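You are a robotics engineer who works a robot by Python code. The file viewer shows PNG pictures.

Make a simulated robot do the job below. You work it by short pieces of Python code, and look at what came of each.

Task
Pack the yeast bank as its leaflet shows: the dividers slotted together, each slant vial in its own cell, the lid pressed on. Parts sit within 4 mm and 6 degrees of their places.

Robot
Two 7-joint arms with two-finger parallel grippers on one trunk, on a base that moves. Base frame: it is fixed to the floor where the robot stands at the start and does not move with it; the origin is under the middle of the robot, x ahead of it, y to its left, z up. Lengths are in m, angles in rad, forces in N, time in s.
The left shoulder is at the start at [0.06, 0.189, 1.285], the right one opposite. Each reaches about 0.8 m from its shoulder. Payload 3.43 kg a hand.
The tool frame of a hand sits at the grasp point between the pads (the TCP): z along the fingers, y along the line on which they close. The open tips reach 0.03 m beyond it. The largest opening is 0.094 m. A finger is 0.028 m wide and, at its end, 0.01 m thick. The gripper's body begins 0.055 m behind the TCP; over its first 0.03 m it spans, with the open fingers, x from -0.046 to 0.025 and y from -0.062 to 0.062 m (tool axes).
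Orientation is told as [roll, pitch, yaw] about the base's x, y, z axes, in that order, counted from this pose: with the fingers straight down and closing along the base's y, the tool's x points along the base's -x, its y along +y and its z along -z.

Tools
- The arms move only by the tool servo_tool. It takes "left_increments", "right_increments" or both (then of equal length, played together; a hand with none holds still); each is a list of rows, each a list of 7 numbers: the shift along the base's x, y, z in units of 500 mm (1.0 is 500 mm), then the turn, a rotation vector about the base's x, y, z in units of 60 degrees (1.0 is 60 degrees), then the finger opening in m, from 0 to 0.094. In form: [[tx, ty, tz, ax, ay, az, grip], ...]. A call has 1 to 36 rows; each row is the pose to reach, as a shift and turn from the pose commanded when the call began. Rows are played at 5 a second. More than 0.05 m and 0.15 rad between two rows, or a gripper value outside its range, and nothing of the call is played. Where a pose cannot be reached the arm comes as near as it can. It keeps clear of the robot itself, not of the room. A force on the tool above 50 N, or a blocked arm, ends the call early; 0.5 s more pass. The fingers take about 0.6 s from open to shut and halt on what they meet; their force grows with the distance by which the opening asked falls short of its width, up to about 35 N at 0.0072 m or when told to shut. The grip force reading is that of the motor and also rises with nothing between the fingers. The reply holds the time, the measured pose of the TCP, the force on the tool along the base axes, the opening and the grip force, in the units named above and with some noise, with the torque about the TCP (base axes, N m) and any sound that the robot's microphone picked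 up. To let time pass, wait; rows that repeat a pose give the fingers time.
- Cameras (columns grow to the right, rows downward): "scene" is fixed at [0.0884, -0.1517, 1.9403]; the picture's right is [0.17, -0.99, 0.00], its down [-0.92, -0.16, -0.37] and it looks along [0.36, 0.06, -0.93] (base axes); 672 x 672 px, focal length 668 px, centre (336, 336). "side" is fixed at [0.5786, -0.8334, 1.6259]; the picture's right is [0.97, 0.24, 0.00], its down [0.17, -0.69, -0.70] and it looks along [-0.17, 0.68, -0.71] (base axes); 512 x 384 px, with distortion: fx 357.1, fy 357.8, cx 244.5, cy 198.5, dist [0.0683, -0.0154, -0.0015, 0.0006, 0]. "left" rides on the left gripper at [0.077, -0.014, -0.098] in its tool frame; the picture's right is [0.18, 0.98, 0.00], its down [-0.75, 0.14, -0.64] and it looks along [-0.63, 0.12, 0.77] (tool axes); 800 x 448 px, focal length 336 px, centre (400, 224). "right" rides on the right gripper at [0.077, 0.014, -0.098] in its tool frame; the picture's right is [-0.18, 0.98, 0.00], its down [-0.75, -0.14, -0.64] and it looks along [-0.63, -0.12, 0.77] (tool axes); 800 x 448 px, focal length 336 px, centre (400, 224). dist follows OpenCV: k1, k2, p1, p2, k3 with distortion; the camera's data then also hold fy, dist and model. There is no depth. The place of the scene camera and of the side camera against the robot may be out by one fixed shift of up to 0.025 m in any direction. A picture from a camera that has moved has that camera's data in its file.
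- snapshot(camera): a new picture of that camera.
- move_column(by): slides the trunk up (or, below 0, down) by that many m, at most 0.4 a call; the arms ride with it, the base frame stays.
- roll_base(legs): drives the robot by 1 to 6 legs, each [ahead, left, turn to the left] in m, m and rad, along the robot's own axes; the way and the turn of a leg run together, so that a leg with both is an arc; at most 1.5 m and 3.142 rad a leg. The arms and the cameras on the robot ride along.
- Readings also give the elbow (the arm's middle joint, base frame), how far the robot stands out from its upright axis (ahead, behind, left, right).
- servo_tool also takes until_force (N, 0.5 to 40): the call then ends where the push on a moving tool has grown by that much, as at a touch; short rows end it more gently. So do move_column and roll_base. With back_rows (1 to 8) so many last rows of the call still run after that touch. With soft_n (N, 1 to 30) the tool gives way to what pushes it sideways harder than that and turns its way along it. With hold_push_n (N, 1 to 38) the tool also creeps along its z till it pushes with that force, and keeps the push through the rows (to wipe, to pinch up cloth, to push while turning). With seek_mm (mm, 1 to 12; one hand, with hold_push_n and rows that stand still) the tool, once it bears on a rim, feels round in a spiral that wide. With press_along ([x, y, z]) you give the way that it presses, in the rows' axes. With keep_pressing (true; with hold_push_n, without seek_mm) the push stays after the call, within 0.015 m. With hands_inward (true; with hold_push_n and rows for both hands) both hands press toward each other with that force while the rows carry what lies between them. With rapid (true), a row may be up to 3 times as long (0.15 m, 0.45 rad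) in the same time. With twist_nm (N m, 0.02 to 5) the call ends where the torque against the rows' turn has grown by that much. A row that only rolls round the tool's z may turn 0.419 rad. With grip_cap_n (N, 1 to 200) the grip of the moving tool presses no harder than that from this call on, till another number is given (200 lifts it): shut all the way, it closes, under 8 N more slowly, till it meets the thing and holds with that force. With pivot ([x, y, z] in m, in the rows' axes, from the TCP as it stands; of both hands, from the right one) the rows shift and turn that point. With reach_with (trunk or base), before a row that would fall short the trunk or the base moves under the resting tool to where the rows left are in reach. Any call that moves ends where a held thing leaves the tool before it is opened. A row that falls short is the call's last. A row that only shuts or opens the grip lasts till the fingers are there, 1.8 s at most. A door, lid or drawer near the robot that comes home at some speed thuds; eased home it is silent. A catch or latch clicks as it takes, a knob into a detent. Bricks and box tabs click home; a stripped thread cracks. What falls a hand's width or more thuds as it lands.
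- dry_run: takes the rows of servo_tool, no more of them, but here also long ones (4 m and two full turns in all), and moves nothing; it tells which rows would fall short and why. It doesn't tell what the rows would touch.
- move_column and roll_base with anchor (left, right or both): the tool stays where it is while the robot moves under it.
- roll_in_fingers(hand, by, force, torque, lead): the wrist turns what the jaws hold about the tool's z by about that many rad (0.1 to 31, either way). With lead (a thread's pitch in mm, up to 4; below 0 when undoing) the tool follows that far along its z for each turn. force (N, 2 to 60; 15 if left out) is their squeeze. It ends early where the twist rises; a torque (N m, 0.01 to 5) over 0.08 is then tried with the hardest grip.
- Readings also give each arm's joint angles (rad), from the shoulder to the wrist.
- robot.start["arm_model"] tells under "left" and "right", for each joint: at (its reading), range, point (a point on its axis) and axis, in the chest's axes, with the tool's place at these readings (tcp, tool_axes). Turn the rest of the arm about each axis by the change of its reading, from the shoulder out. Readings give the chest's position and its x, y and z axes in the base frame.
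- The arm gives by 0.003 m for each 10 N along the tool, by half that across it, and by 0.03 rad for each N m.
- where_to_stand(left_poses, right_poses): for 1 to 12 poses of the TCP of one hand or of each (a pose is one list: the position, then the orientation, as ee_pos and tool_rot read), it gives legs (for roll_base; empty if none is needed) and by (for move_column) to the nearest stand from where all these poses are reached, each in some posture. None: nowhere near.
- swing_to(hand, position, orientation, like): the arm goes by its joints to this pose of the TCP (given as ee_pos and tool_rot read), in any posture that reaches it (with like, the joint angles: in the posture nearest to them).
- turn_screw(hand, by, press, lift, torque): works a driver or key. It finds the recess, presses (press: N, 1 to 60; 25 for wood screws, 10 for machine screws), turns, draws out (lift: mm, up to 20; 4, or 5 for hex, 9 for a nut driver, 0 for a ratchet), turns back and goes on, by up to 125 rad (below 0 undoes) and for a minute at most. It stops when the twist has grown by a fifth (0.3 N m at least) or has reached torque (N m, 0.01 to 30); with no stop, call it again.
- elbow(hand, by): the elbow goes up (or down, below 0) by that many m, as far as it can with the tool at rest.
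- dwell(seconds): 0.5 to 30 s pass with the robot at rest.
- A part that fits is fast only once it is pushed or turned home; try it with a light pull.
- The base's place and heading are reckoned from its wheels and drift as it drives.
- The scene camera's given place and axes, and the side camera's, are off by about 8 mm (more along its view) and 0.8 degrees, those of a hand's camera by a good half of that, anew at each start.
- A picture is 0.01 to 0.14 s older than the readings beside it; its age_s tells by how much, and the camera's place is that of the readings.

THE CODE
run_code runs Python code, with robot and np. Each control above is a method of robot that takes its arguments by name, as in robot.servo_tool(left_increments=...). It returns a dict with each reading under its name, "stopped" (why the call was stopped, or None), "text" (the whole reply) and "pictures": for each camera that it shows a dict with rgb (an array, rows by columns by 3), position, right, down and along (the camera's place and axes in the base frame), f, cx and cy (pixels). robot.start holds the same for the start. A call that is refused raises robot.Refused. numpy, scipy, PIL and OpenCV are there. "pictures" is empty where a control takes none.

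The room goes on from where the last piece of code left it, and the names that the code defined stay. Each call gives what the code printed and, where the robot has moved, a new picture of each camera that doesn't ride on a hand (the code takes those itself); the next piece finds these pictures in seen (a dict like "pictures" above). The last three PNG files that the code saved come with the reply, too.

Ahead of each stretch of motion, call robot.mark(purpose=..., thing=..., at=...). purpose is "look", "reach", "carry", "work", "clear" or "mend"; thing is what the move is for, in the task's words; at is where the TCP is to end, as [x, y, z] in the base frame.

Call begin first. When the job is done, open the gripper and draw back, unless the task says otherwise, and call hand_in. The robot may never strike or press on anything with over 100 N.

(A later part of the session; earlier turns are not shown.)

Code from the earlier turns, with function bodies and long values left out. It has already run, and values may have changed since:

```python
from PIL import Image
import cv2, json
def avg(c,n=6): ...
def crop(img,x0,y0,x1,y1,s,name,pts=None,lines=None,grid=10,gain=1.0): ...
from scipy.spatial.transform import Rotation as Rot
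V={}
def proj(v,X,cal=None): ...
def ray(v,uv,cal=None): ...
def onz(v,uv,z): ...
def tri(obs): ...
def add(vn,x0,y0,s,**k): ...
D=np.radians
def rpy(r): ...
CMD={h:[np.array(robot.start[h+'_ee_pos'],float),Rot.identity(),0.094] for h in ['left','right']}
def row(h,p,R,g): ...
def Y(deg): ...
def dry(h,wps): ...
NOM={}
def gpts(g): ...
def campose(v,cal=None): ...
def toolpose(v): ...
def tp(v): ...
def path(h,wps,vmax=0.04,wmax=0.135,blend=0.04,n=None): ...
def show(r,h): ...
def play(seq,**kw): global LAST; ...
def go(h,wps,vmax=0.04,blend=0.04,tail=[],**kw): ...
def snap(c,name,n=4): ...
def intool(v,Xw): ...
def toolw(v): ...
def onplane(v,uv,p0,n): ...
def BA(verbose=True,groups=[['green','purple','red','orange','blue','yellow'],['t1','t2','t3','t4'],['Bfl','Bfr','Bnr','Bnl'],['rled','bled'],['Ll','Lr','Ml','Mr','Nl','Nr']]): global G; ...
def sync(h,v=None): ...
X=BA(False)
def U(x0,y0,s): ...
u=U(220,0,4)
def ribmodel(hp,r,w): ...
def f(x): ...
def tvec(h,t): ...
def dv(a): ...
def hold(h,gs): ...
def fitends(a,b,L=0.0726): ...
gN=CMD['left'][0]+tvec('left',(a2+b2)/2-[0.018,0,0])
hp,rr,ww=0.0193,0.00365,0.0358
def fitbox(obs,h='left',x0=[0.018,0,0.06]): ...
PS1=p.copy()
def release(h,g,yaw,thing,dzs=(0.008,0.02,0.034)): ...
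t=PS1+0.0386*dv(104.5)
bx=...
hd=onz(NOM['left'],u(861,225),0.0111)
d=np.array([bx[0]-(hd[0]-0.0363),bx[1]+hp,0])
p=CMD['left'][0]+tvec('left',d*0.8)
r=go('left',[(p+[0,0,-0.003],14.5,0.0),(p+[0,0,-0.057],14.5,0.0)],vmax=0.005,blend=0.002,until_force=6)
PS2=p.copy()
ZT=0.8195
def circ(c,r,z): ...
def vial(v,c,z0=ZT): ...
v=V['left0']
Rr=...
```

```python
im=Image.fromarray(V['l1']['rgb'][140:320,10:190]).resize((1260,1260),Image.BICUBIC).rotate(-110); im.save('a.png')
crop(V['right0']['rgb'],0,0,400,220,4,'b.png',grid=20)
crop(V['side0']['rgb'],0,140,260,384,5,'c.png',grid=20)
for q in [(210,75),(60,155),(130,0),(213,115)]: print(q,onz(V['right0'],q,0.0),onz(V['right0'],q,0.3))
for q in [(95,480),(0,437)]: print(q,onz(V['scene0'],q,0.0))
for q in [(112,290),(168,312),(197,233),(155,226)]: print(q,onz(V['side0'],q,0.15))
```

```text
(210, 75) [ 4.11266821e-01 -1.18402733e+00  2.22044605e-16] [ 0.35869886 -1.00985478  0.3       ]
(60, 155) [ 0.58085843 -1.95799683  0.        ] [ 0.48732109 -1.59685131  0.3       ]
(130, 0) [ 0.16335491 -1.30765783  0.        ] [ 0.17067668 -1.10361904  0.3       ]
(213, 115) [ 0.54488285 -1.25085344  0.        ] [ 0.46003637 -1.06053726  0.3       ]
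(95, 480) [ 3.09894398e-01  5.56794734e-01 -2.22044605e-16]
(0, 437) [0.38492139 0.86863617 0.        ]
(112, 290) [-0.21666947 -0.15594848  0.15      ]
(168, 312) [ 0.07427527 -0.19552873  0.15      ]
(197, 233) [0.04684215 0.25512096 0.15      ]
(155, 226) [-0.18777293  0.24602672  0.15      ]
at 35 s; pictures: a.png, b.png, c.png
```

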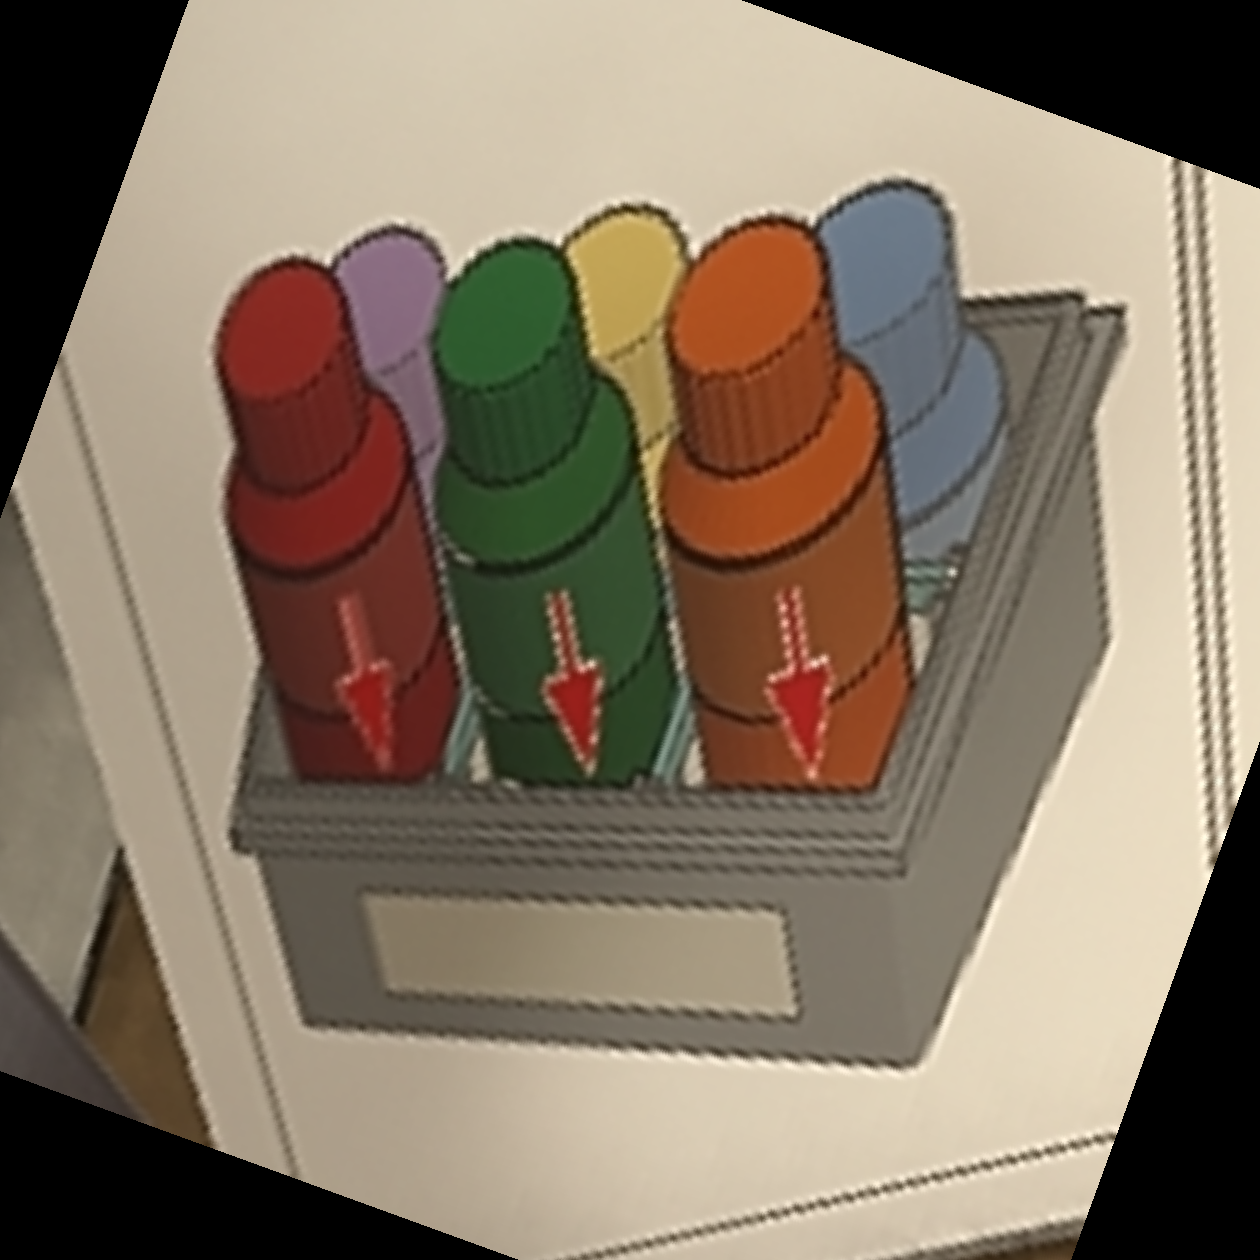

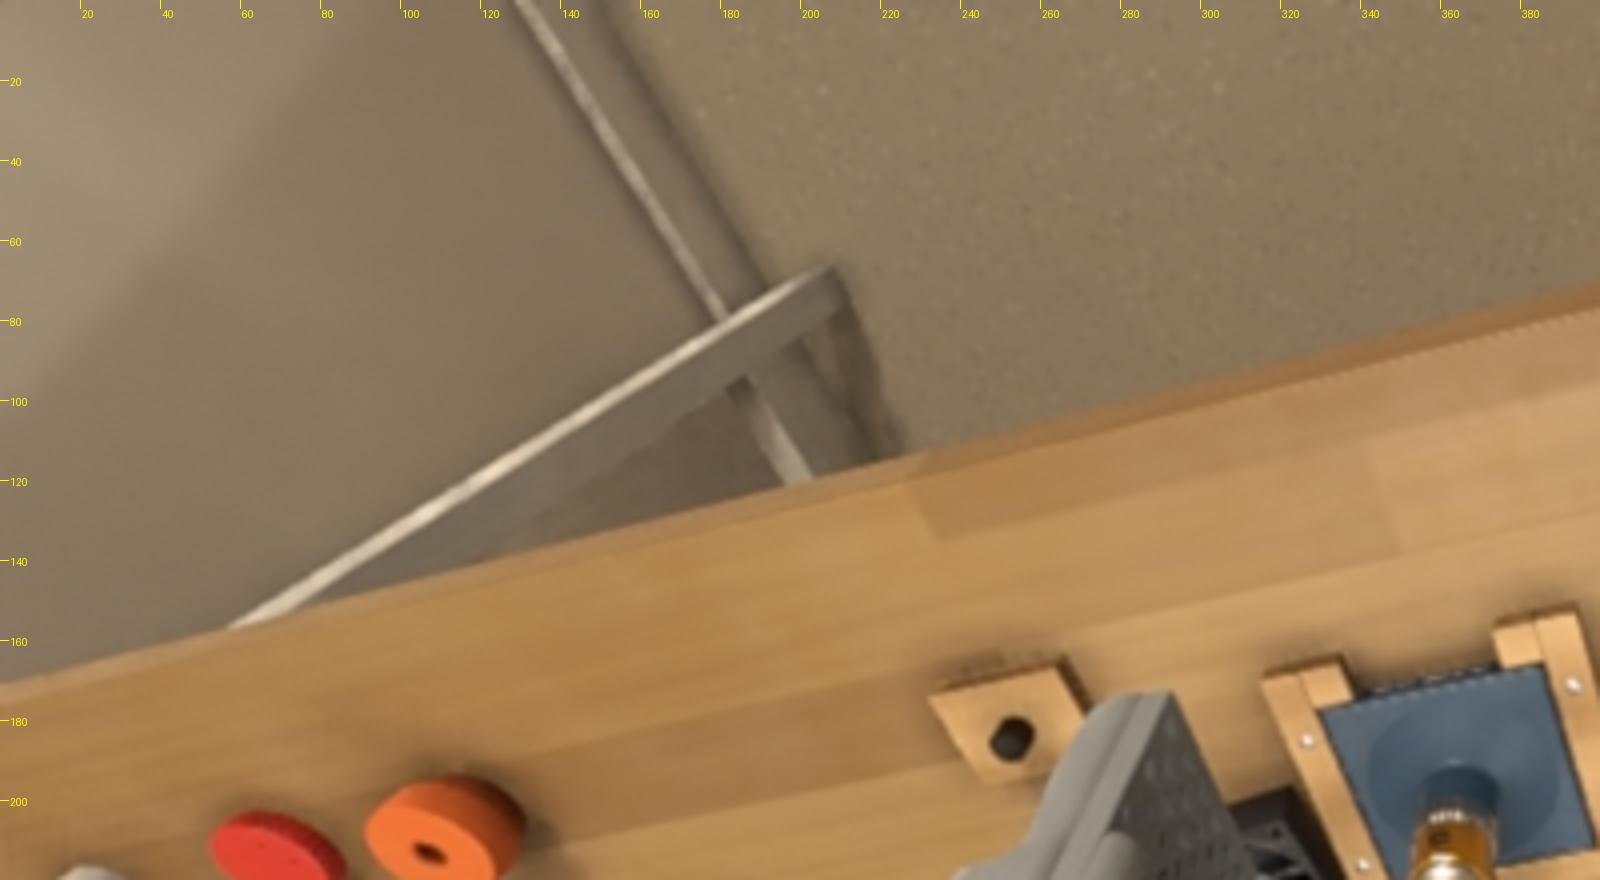

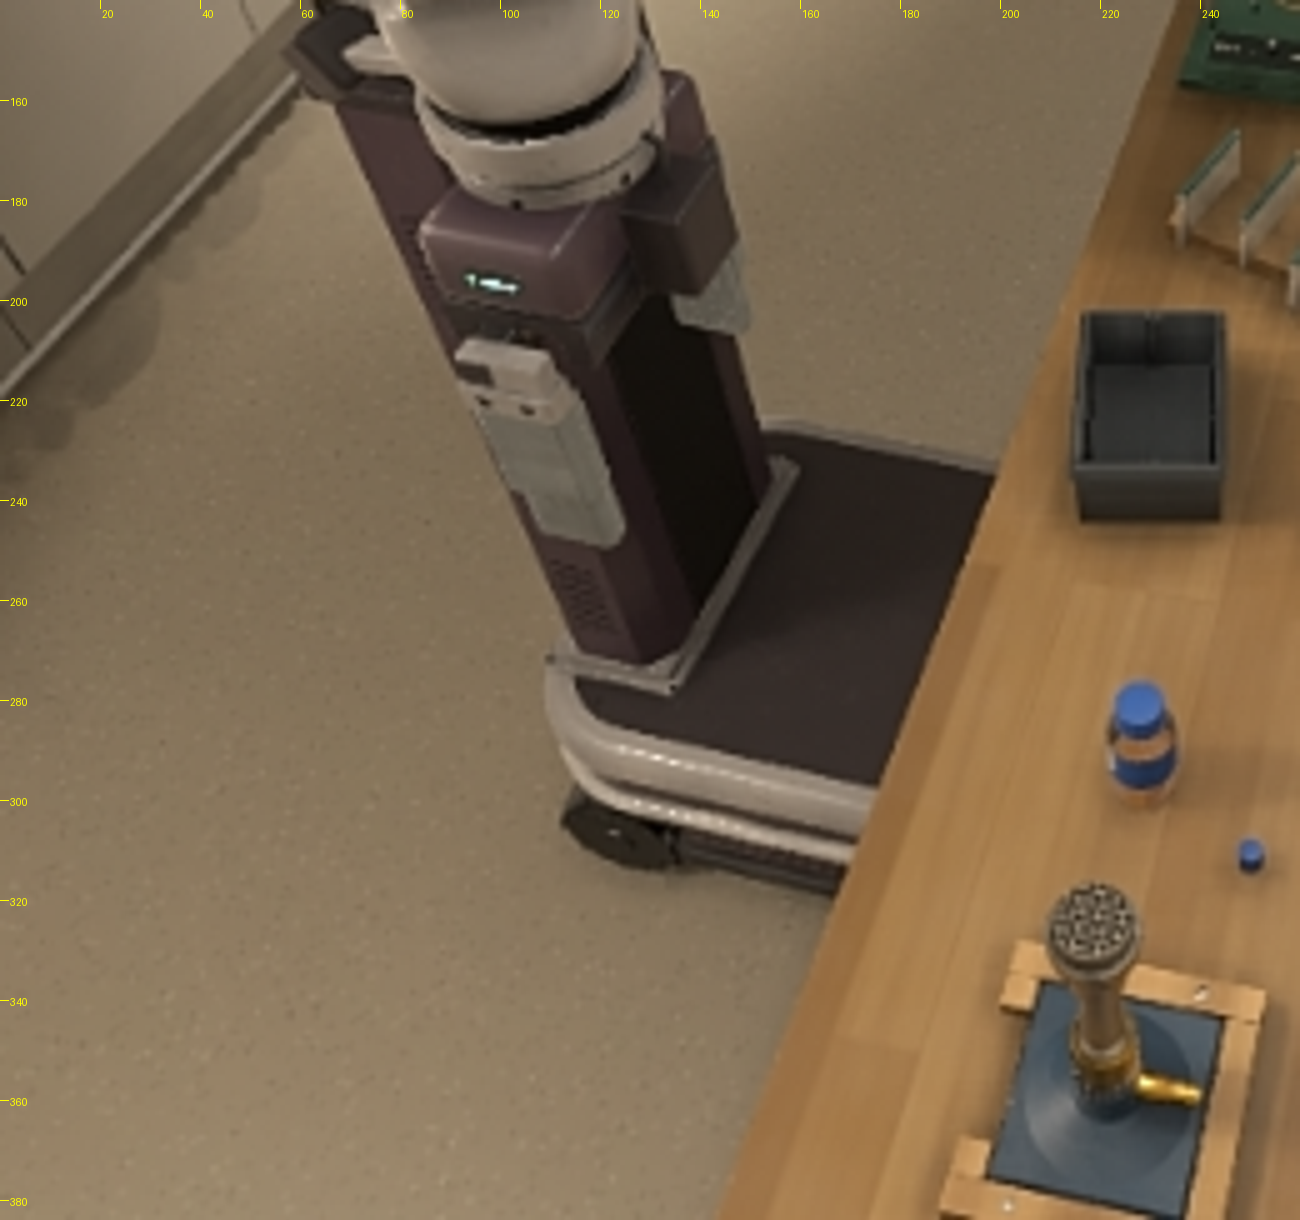

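```python
release('left',0.018,14.5,'second short divider'); p=CMD['left'][0].copy()
g=X['purple'].copy(); g[2]=0.908
robot.mark(purpose='reach',thing='purple slant vial',at=list(g))
r=go('left',[([p[0],p[1],0.965],14.5,0.02),([g[0],g[1],0.98],14.5,0.044),(g,14.5,0.044)],vmax=0.042,blend=0.035)
v=snap('left','l10'); 
def vialT(h,c,zt=0.018): return [proj(NOM[h],circ(c,r,zt+z)) for r,z in [(0.016,0.0705),(0.0115,0.014),(0.0115,0.0)]]
crop(v['rgb'],300,60,520,260,6,'a.png',grid=20,lines=vialT('left',[0,0]))
```

```text
left t 36.4 stop None pos [0.3949, -0.1846, 0.9119] rot [ 0.1  0.2 14.7] F [-0.2, -0.1, 0.9] T [0.0, -0.01, -0.01] w 0.0182 gf 0.0
    ["left joints allow a turn about the tool's z of: [4.014, -1.92]"]
left t 41.0 stop None pos [0.5329, 0.3407, 0.9083] rot [ 0.   0.2 14.7] F [-0.2, 0.5, 0.3] T [0.01, 0.0, 0.01] w 0.0447 gf 0.1
    ["left joints allow a turn about the tool's z of: [2.793, -2.967]"]
l10 tool [0.5318 0.3425 0.9086] [ 0.03  0.06 14.69]
at 41 s; pictures: scene, side, a.png
```

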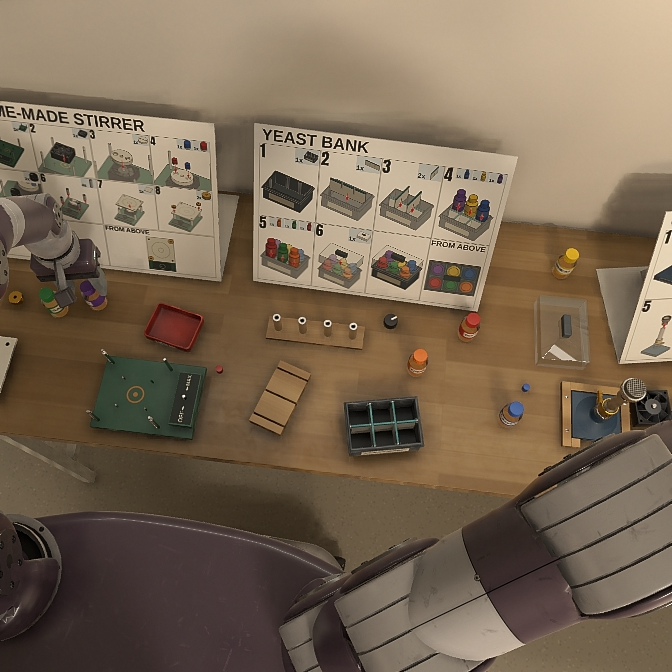

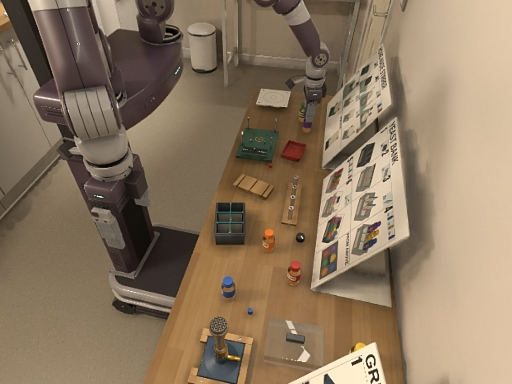

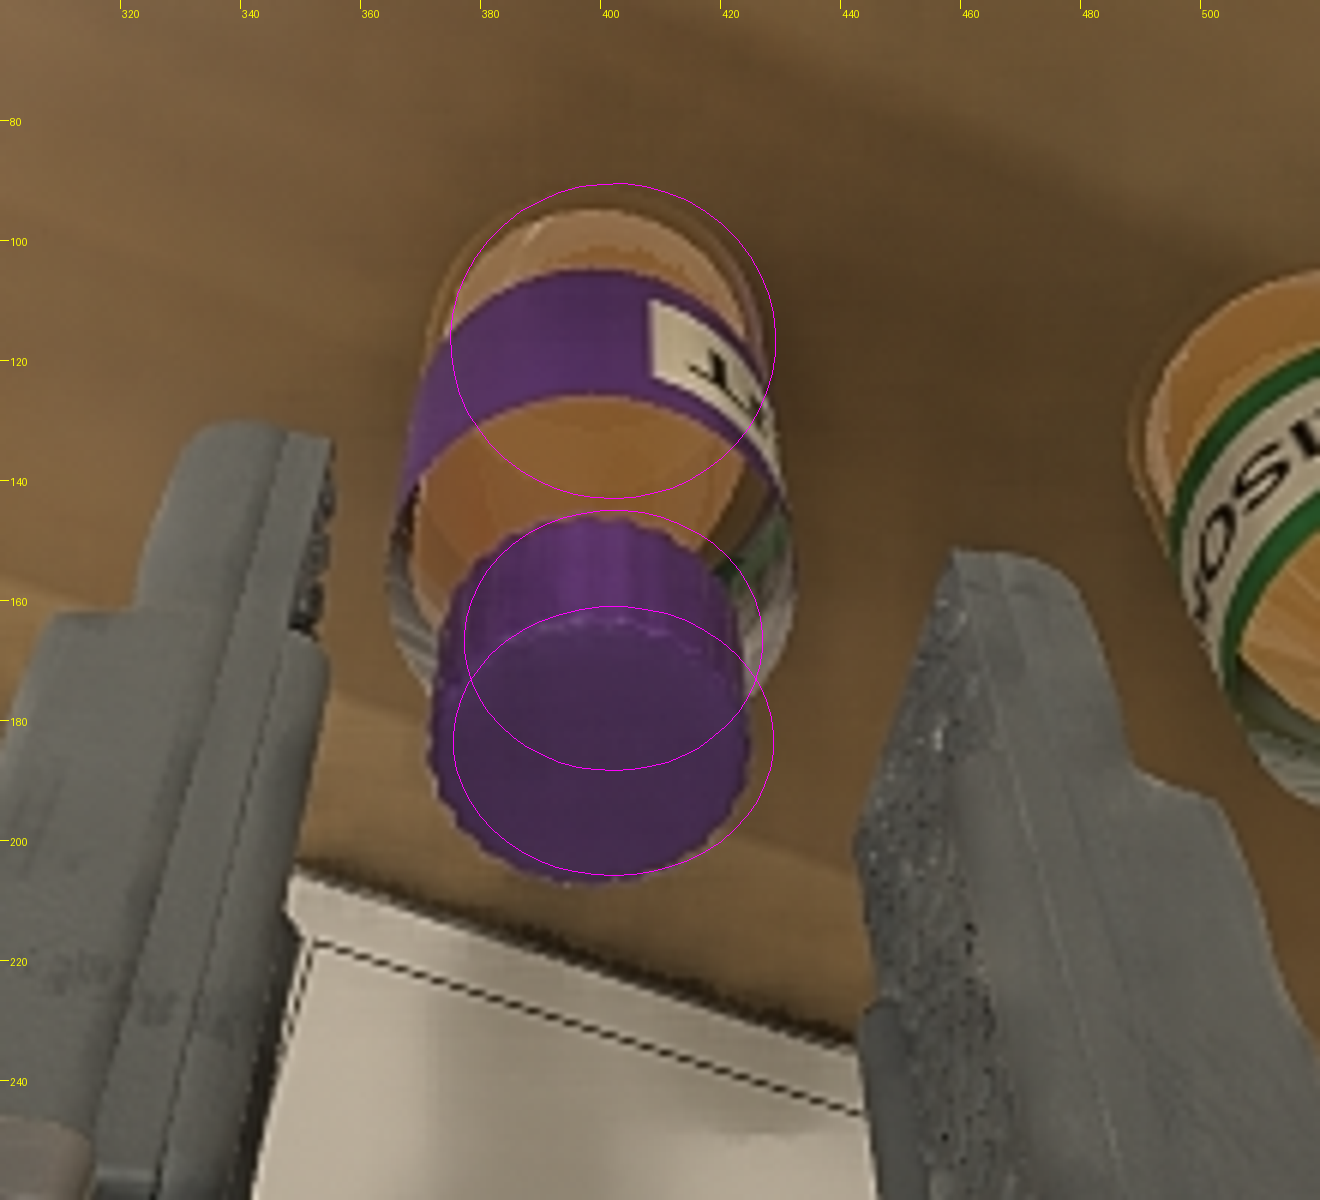

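```python
s=snap('scene','c10',6)
def shift(a,b,box):
    x0,y0,x1,y1=box; A=cv2.cvtColor(a[y0:y1,x0:x1],cv2.COLOR_RGB2GRAY).astype(np.float32); Bm=cv2.cvtColor(b[y0:y1,x0:x1],cv2.COLOR_RGB2GRAY).astype(np.float32)
    w=np.eye(2,3,dtype=np.float32); cc,w=cv2.findTransformECC(A,Bm,w,cv2.MOTION_TRANSLATION,(3,200,1e-6),None,1); return np.round(w[:,2],2),round(cc,3)
print('box',shift(V['scene0']['rgb'],s['rgb'],(340,448,430,462)),'ref',shift(V['scene0']['rgb'],s['rgb'],(265,310,440,350)))
oc=onz(NOM['left'],(300+589/6,60+749/6),0.018); o0=onz(NOM['left'],(300+613/6,60+741/6),0.018); d=oc-o0; print(d*1000)
p=CMD['left'][0]+tvec('left',d)
r=play({'left':[(p,Y(14.5),0.032),(p,Y(14.5),0.01),(p,Y(14.5),0.01)]},grip_cap_n=22)
assert 0.018<r['left_gripper_width']<0.025
Bc=np.array([0.3832,-0.2075,0])
def cell(i,j,c=None,a=14.5): return (Bc if c is None else c)+0.0194*i*dv(a)+0.0386*j*dv(a+90)
t=cell(1,1); t[2]=0.965
robot.mark(purpose='carry',thing='purple slant vial',at=[t[0],t[1],0.911])
r=go('left',[([p[0],p[1],1.01],14.5,0.01),([t[0],t[1],1.0],14.5,0.01),(t,14.5,0.01)],vmax=0.04,blend=0.04)
v=snap('left','l11'); crop(v['rgb'],150,0,550,280,4,'a.png',grid=20,gain=1.5,lines=vialT('left',[0,0]))
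```

```text
box (array([ 0.32, -0.04], dtype=float32), 0.963) ref (array([ 0., -0.], dtype=float32), 0.999)
[-0.99636967 -1.56195493  0.        ]
left t 42.7 stop None pos [0.5331, 0.3387, 0.9077] rot [ 0.1  0.1 14.7] F [0.6, -0.6, -0.2] T [0.0, -0.02, -0.01] w 0.0216 gf 20.2
    ["left joints allow a turn about the tool's z of: [2.967, -2.967]"]
left t 47.3 stop None pos [0.3923, -0.1647, 0.9641] rot [ 0.1  0.1 14.7] F [0.6, 0.5, -0.4] T [-0.03, -0.04, 0.01] w 0.0216 gf 20.2
    ["left joints allow a turn about the tool's z of: [4.014, -1.92]"]
l11 tool [ 0.3913 -0.1651  0.9634] [ 0.1  -0.06 14.65]
at 47 s; pictures: scene, side, a.png
```

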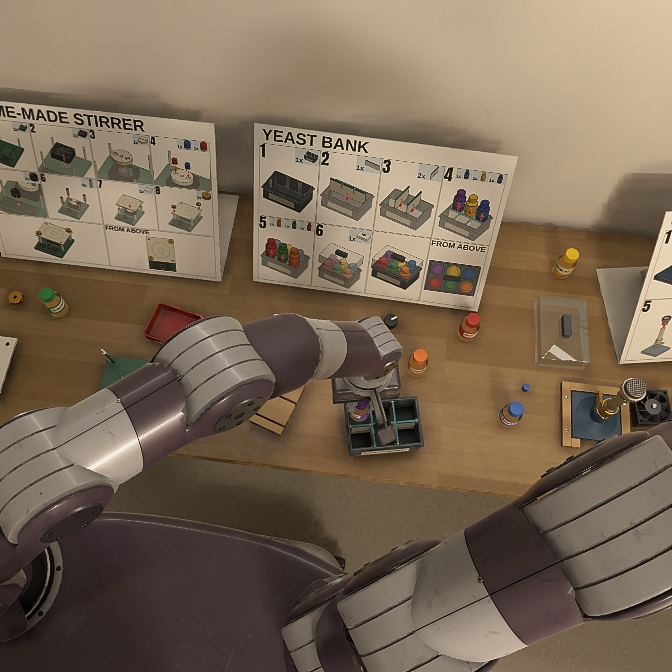

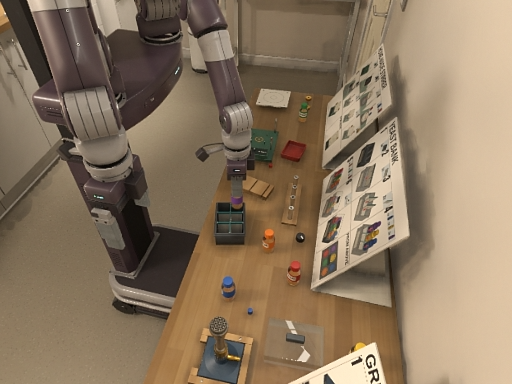

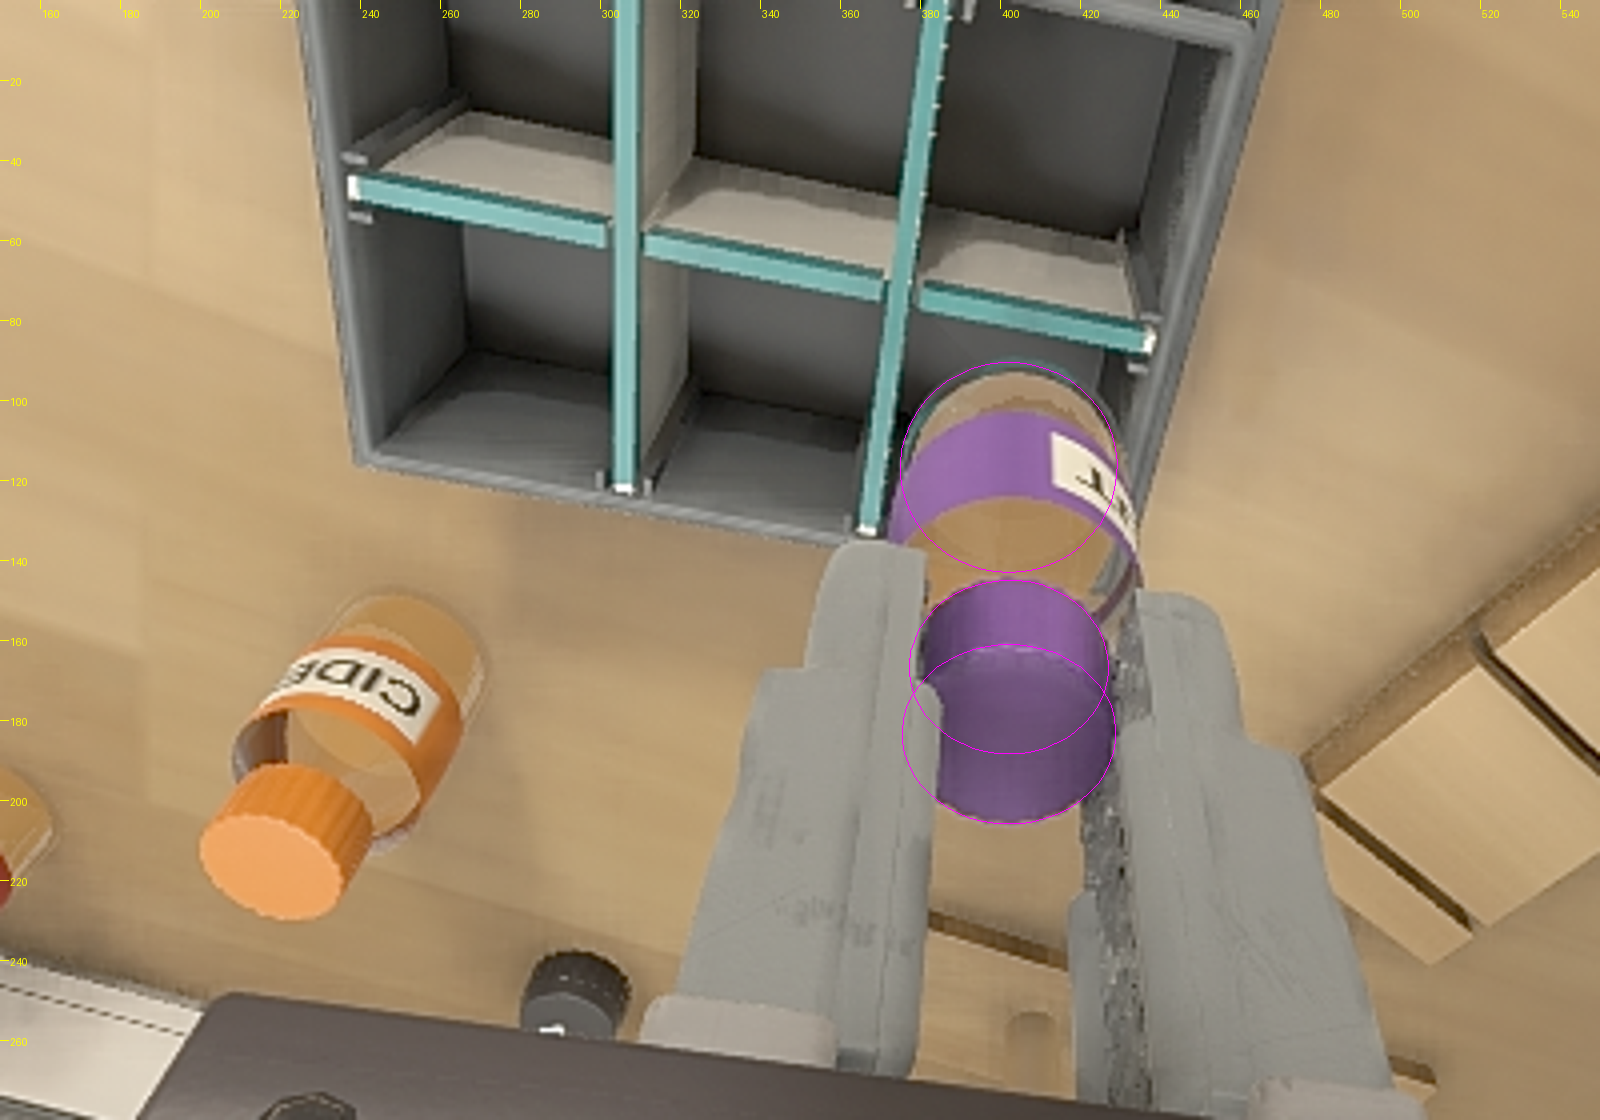

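```python
u=U(150,0,4)
bx=fitbox([((rr,-hp-ww),u(355,157)),((-rr,-hp-ww),u(360,217)),((-rr,hp+ww),u(1137,369)),((-ww,-hp-rr),u(600,480)),((-ww,-hp+rr),u(647,487)),((0,-0.0555),u(353,187)),((0,0.0555),u(1149,341)),((-0.0363,hp),u(868,529)),((-0.0363,-hp),u(624,488))],x0=[0.018,-0.04,0.09])
def celltool(bx,i,j): return Rot.from_rotvec(bx[3:]).apply([-0.0194*i,0.0386*j,0])+bx[:3]
d=celltool(bx,1,1)-[0.0005,0.0003,0]; print(d*1000); d[2]=0
assert np.linalg.norm(d)<0.004
p=CMD['left'][0]+tvec('left',d*0.8)
r=go('left',[(p+[0,0,-0.004],14.5,0.01),(p+[0,0,-0.058],14.5,0.01)],vmax=0.005,blend=0.002,until_force=4)
v=snap('left','l12'); crop(v['rgb'],150,0,550,280,4,'a.png',grid=20,gain=1.5,lines=vialT('left',[0,0]))
PP=p.copy(); print(p)
```

```text
box in tool [ 19.07 -38.71  97.69] [ 0.04 -0.03 -0.14] [-0.3  0.2  0.1 -0.2  0.4 -0.4 -0.1 -0.1  0.   0.2  0.3 -0.  -0.4  0.4
  0.3  0.2 -0.2 -0.3  0.  -0. ]
[-0.73739257 -0.36451098 97.71087113]
left t 50.6 stop stopped in row 14 (left hand): the force on the tool changed by as much as was asked; the commanded pose now lies on the row's line, as far along as the tool got pos [0.3923, -0.1644, 0.9115] rot [ 0.4  0.1 14.7] F [-1.5, 0.6, -0.6] T [-0.03, 0.01, 0.02] w 0.0216 gf 20.8
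    ["left joints allow a turn about the tool's z of: [4.014, -1.92]", "stopped in row 14 (left hand): the force on the tool changed by as much as was asked; the commanded pose now lies on the row's line, as far along as the tool got"]
l12 tool [ 0.3928 -0.165   0.9113] [ 0.25  0.09 14.7 ]
[ 0.39296153 -0.16540675  0.965     ]
at 51 s; pictures: scene, side, a.png
```

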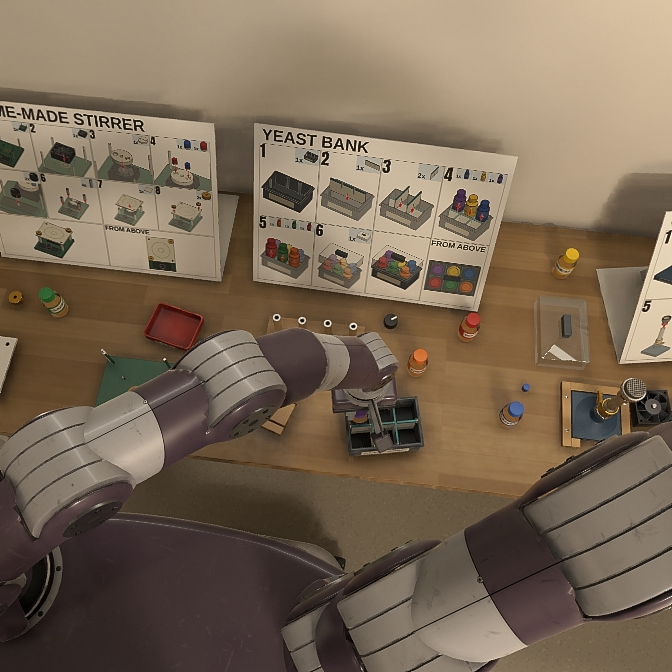

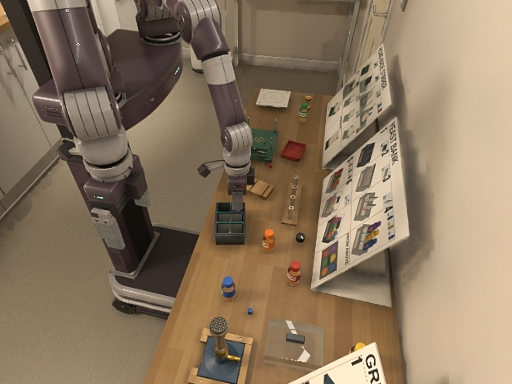

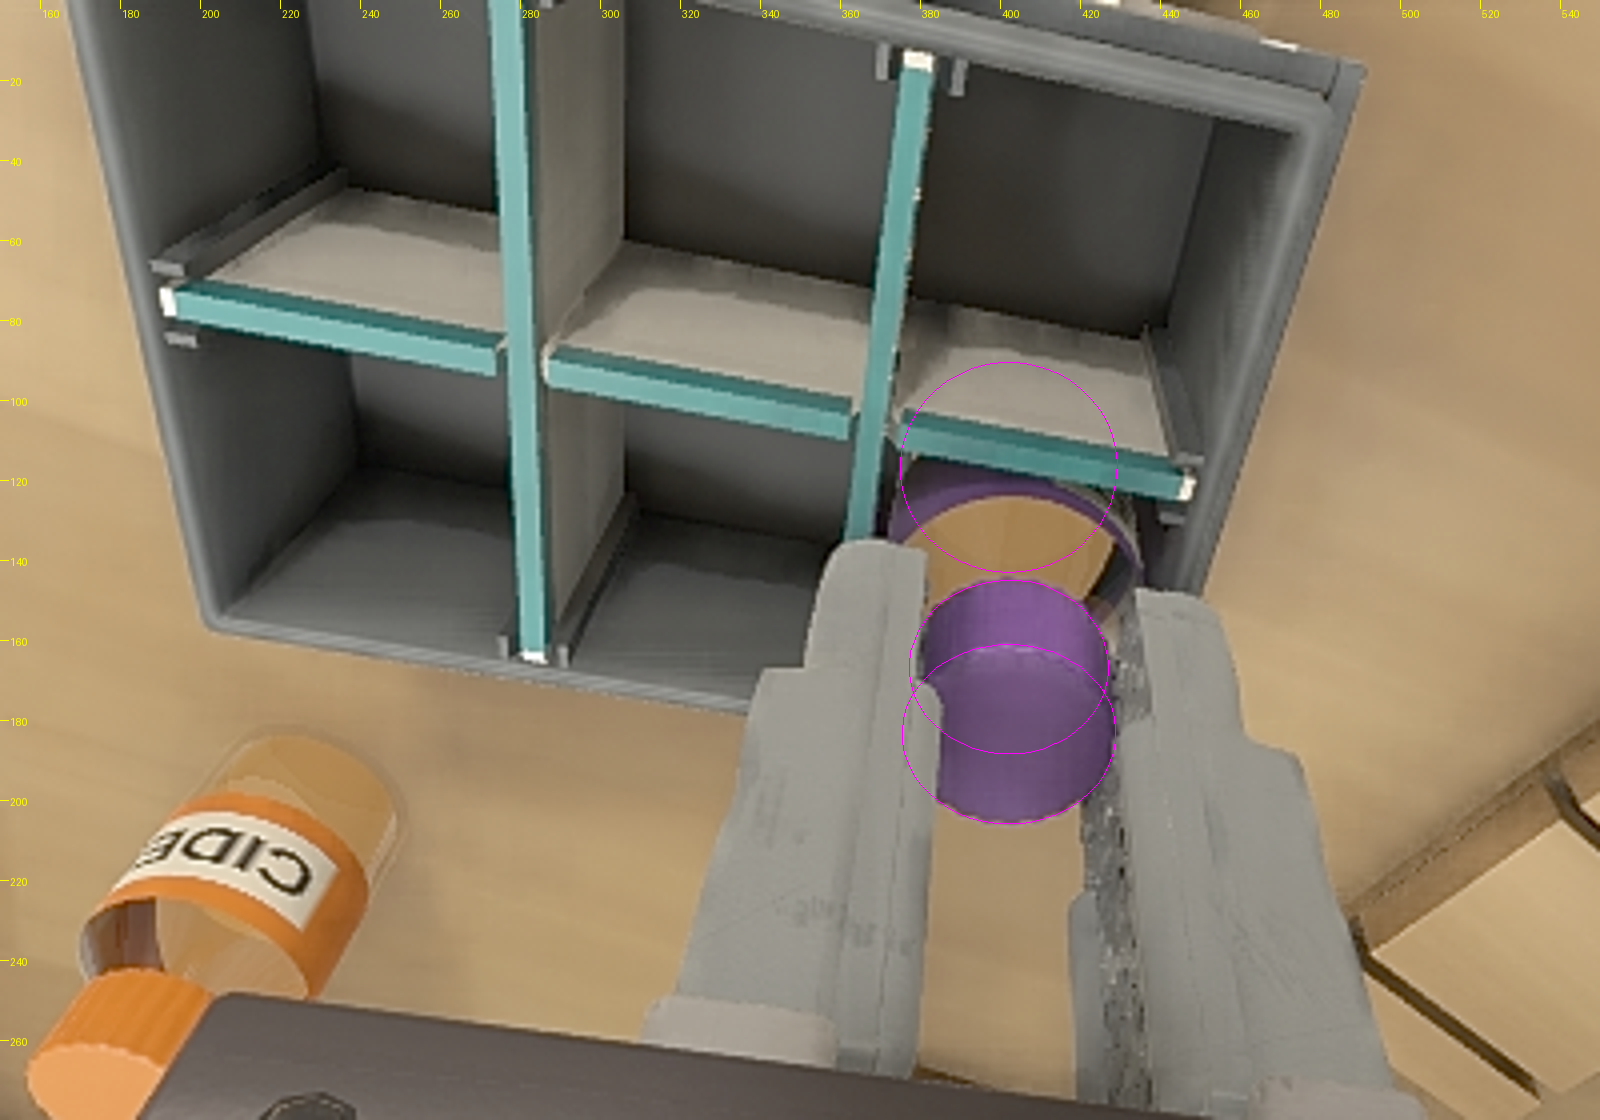

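```python
CMD['left'][0]=np.array([PP[0],PP[1],0.9114])
release('left',0.034,14.5,'purple slant vial',dzs=(0.008,0.02,0.032)); p=CMD['left'][0].copy()
CMD['right'][0]=np.array([0.2738,-0.4778,1.1452])
gg=X['green']+[0.0012,-0.0012,0]; gg[2]=0.908
gb=X['blue'].copy(); gb[2]=0.9085
wl=[([p[0],p[1],0.985],14.5,0.034),([gg[0],gg[1],0.98],14.5,0.044),(gg,14.5,0.044)]
wr=[([gb[0],gb[1],0.985],14.5,0.044),(gb,14.5,0.044)]
sl=path('left',wl,vmax=0.042,blend=0.035); sr=path('right',wr,blend=0.035,n=len(sl))
robot.mark(purpose='reach',thing='blue slant vial (right hand) and green slant vial (left hand)',at=list(gb))
r=play({'left':sl,'right':sr})
v=snap('left','l13'); crop(v['rgb'],300,60,520,260,6,'a.png',grid=20,lines=vialT('left',[0,0]))
v=snap('right','r13'); crop(v['rgb'],300,60,520,260,6,'b.png',grid=20,lines=vialT('right',[0,0]))
```

```text
left t 52.3 stop None pos [0.3917, -0.1655, 0.9448] rot [ 0.4  0.1 14.7] F [0.5, 0.4, 0.1] T [-0.01, 0.02, 0.01] w 0.0335 gf 0.1
    ["left joints allow a turn about the tool's z of: [4.014, -1.92]"]
left t 57.2 stop None pos [0.5074, 0.4049, 0.9086] rot [-0.1  0.1 14.4] F [-0.1, -0.1, -0.7] T [-0.01, 0.0, 0.01] w 0.0426 gf 0.2
    ["left joints allow a turn about the tool's z of: [2.793, -3.142]", "right joints allow a turn about the tool's z of: [3.665, -2.094]"]
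right t 57.2 stop None pos [0.4351, -0.4157, 0.9099] rot [ 0.1  0.3 14.6] F [-0.5, 0.2, -0.6] T [0.0, 0.0, -0.01] w 0.0443 gf 0.0
    ["left joints allow a turn about the tool's z of: [2.793, -3.142]", "right joints allow a turn about the tool's z of: [3.665, -2.094]"]
l13 tool [0.5072 0.4056 0.9088] [ 0.11  0.15 14.45]
r13 tool [ 0.4361 -0.4166  0.9101] [ 0.04  0.22 14.63]
at 57 s; pictures: scene, side, a.png, b.png
```

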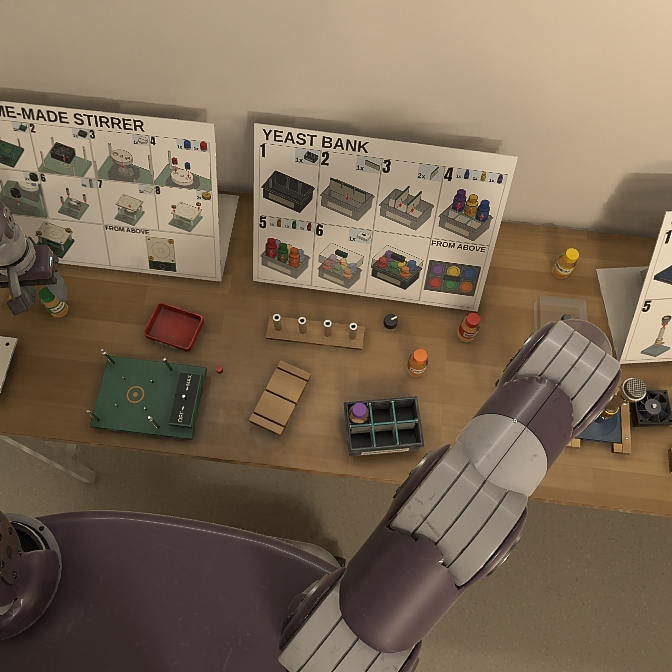

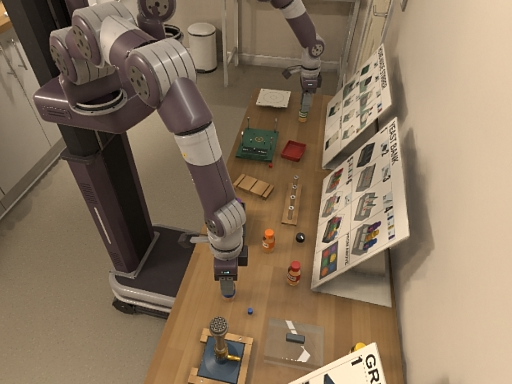

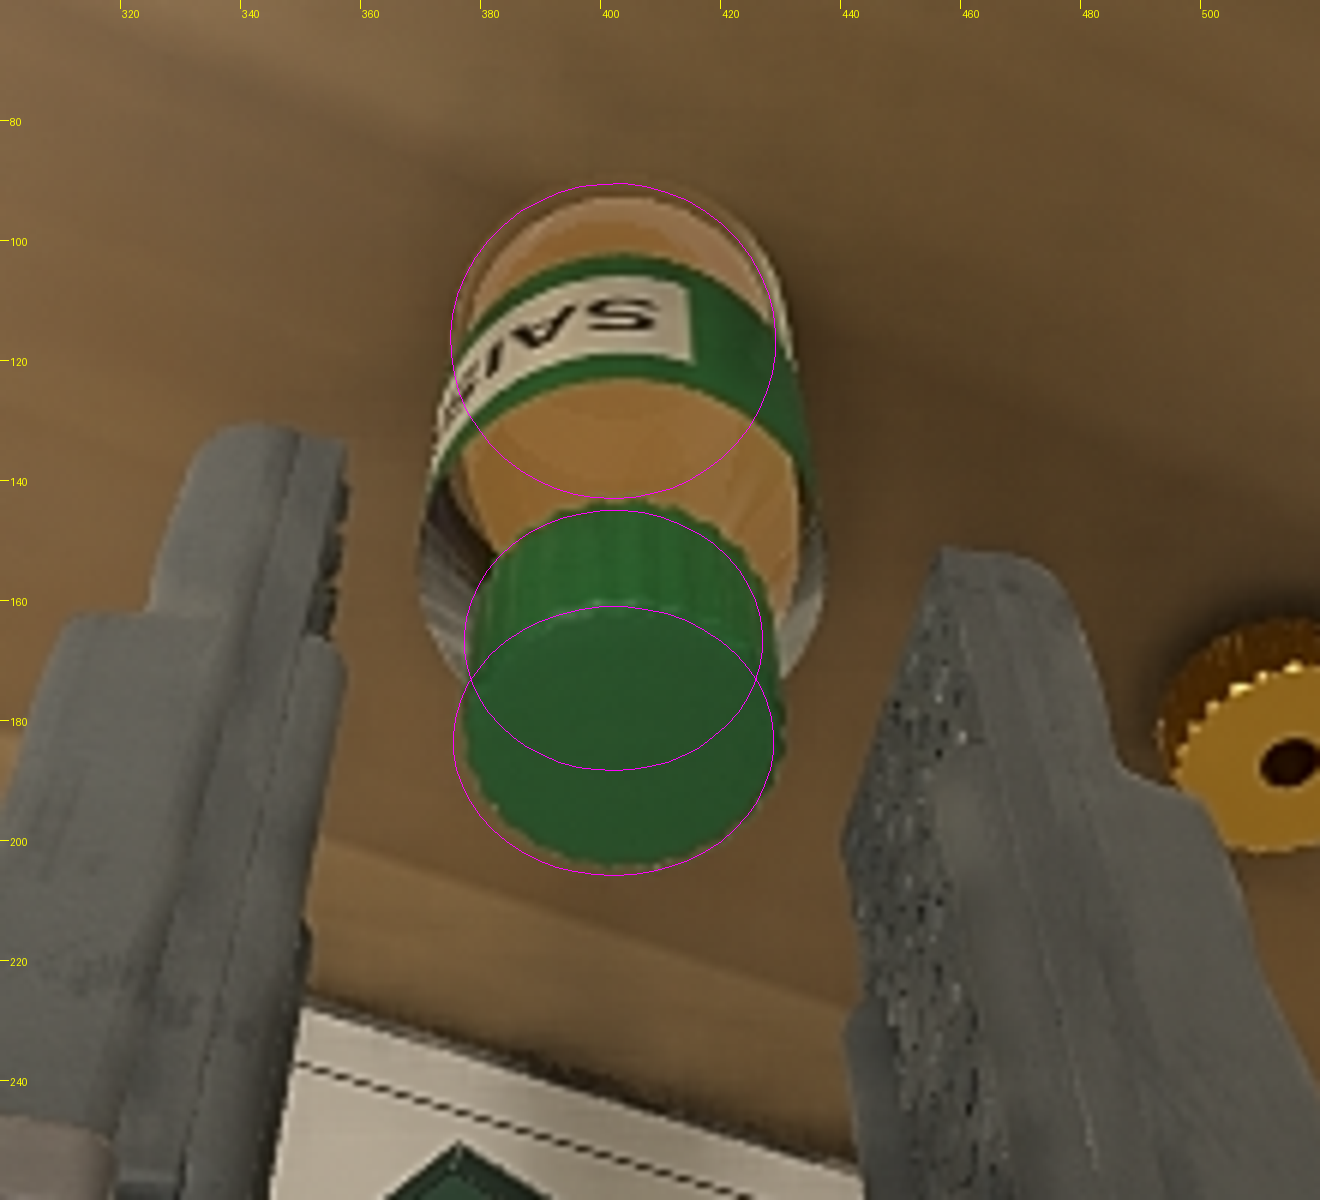

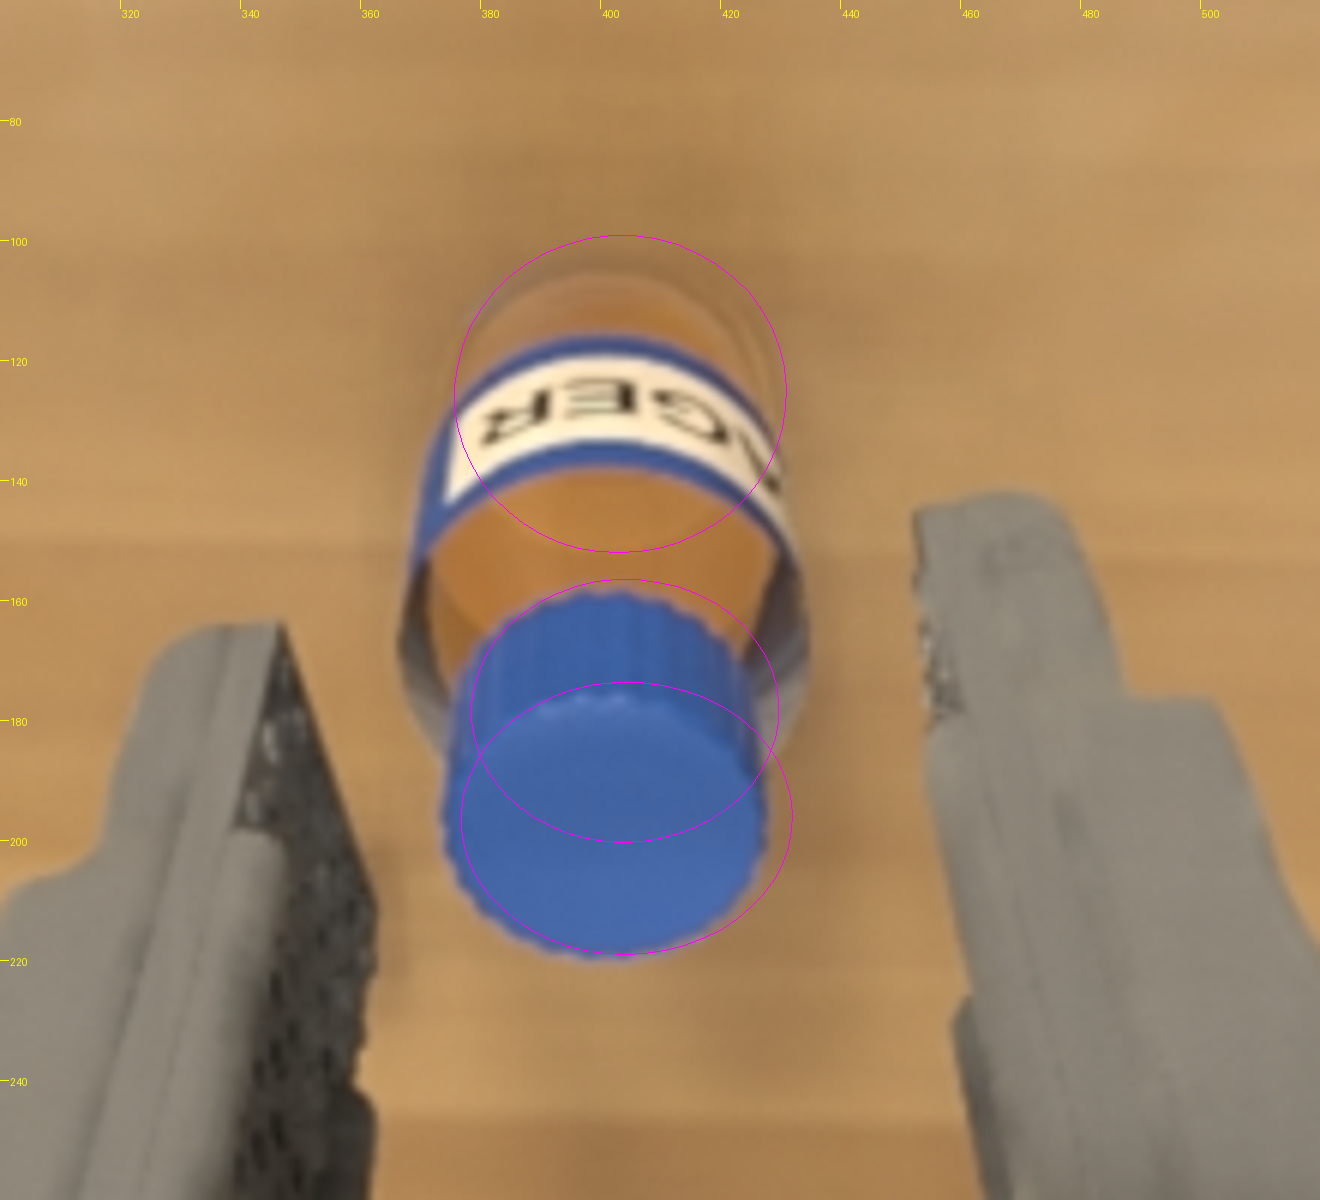

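```python
def capoff(h,X_,Y_,x0=300,y0=60,s=6,zt=0.018):
    e=proj(NOM[h],circ([0,0],0.0115,zt)); c0=(e.min(0)+e.max(0))/2
    d=onz(NOM[h],(x0+X_/s,y0+Y_/s),zt)-onz(NOM[h],c0,zt); print(h,'cap off',np.round(d*1000,1)); return d
pl=CMD['left'][0]+tvec('left',capoff('left',624,731))
pr=CMD['right'][0]+tvec('right',capoff('right',604,826,zt=0.019))+[0,0,-0.001]
r=play({'left':[(pl,Y(14.5),g) for g in (0.032,0.01,0.01)],'right':[(pr,Y(14.5),g) for g in (0.032,0.01,0.01)]},grip_cap_n=22)
assert 0.018<r['left_gripper_width']<0.025 and 0.018<r['right_gripper_width']<0.025
Bc=np.array([0.3836,-0.2075,0])
t=cell(1,-1)+[0.0005,0,0]; t[2]=0.965
sl=path('left',[([pl[0],pl[1],1.02],14.5,0.01),([0.45,0.2,1.03],14.5,0.01)],vmax=0.03,blend=0.04)
sr=path('right',[([pr[0],pr[1],0.99],14.5,0.01),([t[0],t[1],0.99],14.5,0.01),(t,14.5,0.01)],blend=0.03,n=len(sl))
robot.mark(purpose='carry',thing='blue slant vial',at=[t[0],t[1],0.911])
r=play({'left':sl,'right':sr})
v=snap('right','r14'); crop(v['rgb'],250,0,650,280,4,'a.png',grid=20,gain=1.5,lines=vialT('right',[0,0]))
```

```text
left cap off [1.  0.6 0. ]
right cap off [-1.  -1.8  0. ]
left t 58.7 stop None pos [0.5073, 0.405, 0.9099] rot [ 0.1  0.  14.4] F [-0.7, -1.1, 0.0] T [-0.01, -0.03, -0.03] w 0.0218 gf 19.8
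    ["left joints allow a turn about the tool's z of: [2.793, -3.142]", "right joints allow a turn about the tool's z of: [3.665, -2.094]"]
right t 58.7 stop None pos [0.4352, -0.4173, 0.9084] rot [ 0.2  0.3 14.6] F [0.9, 0.4, -0.1] T [0.0, -0.01, -0.02] w 0.0221 gf 20.3
    ["left joints allow a turn about the tool's z of: [2.793, -3.142]", "right joints allow a turn about the tool's z of: [3.665, -2.094]"]
left t 61.9 stop None pos [0.4492, 0.1999, 1.0306] rot [ 0.1  0.  14.4] F [0.2, -0.7, -1.2] T [0.0, 0.02, -0.01] w 0.0218 gf 19.7
    ["left joints allow a turn about the tool's z of: [3.142, -2.793]", "right joints allow a turn about the tool's z of: [3.316, -2.618]"]
right t 61.9 stop None pos [0.41, -0.2392, 0.9662] rot [ 0.2  0.3 14.6] F [0.1, 0.1, -1.2] T [-0.03, 0.02, -0.01] w 0.0221 gf 20.6
    ["left joints allow a turn about the tool's z of: [3.142, -2.793]", "right joints allow a turn about the tool's z of: [3.316, -2.618]"]
r14 tool [ 0.4108 -0.2377  0.9661] [ 0.18  0.18 14.61]
at 62 s; pictures: scene, side, a.png
```

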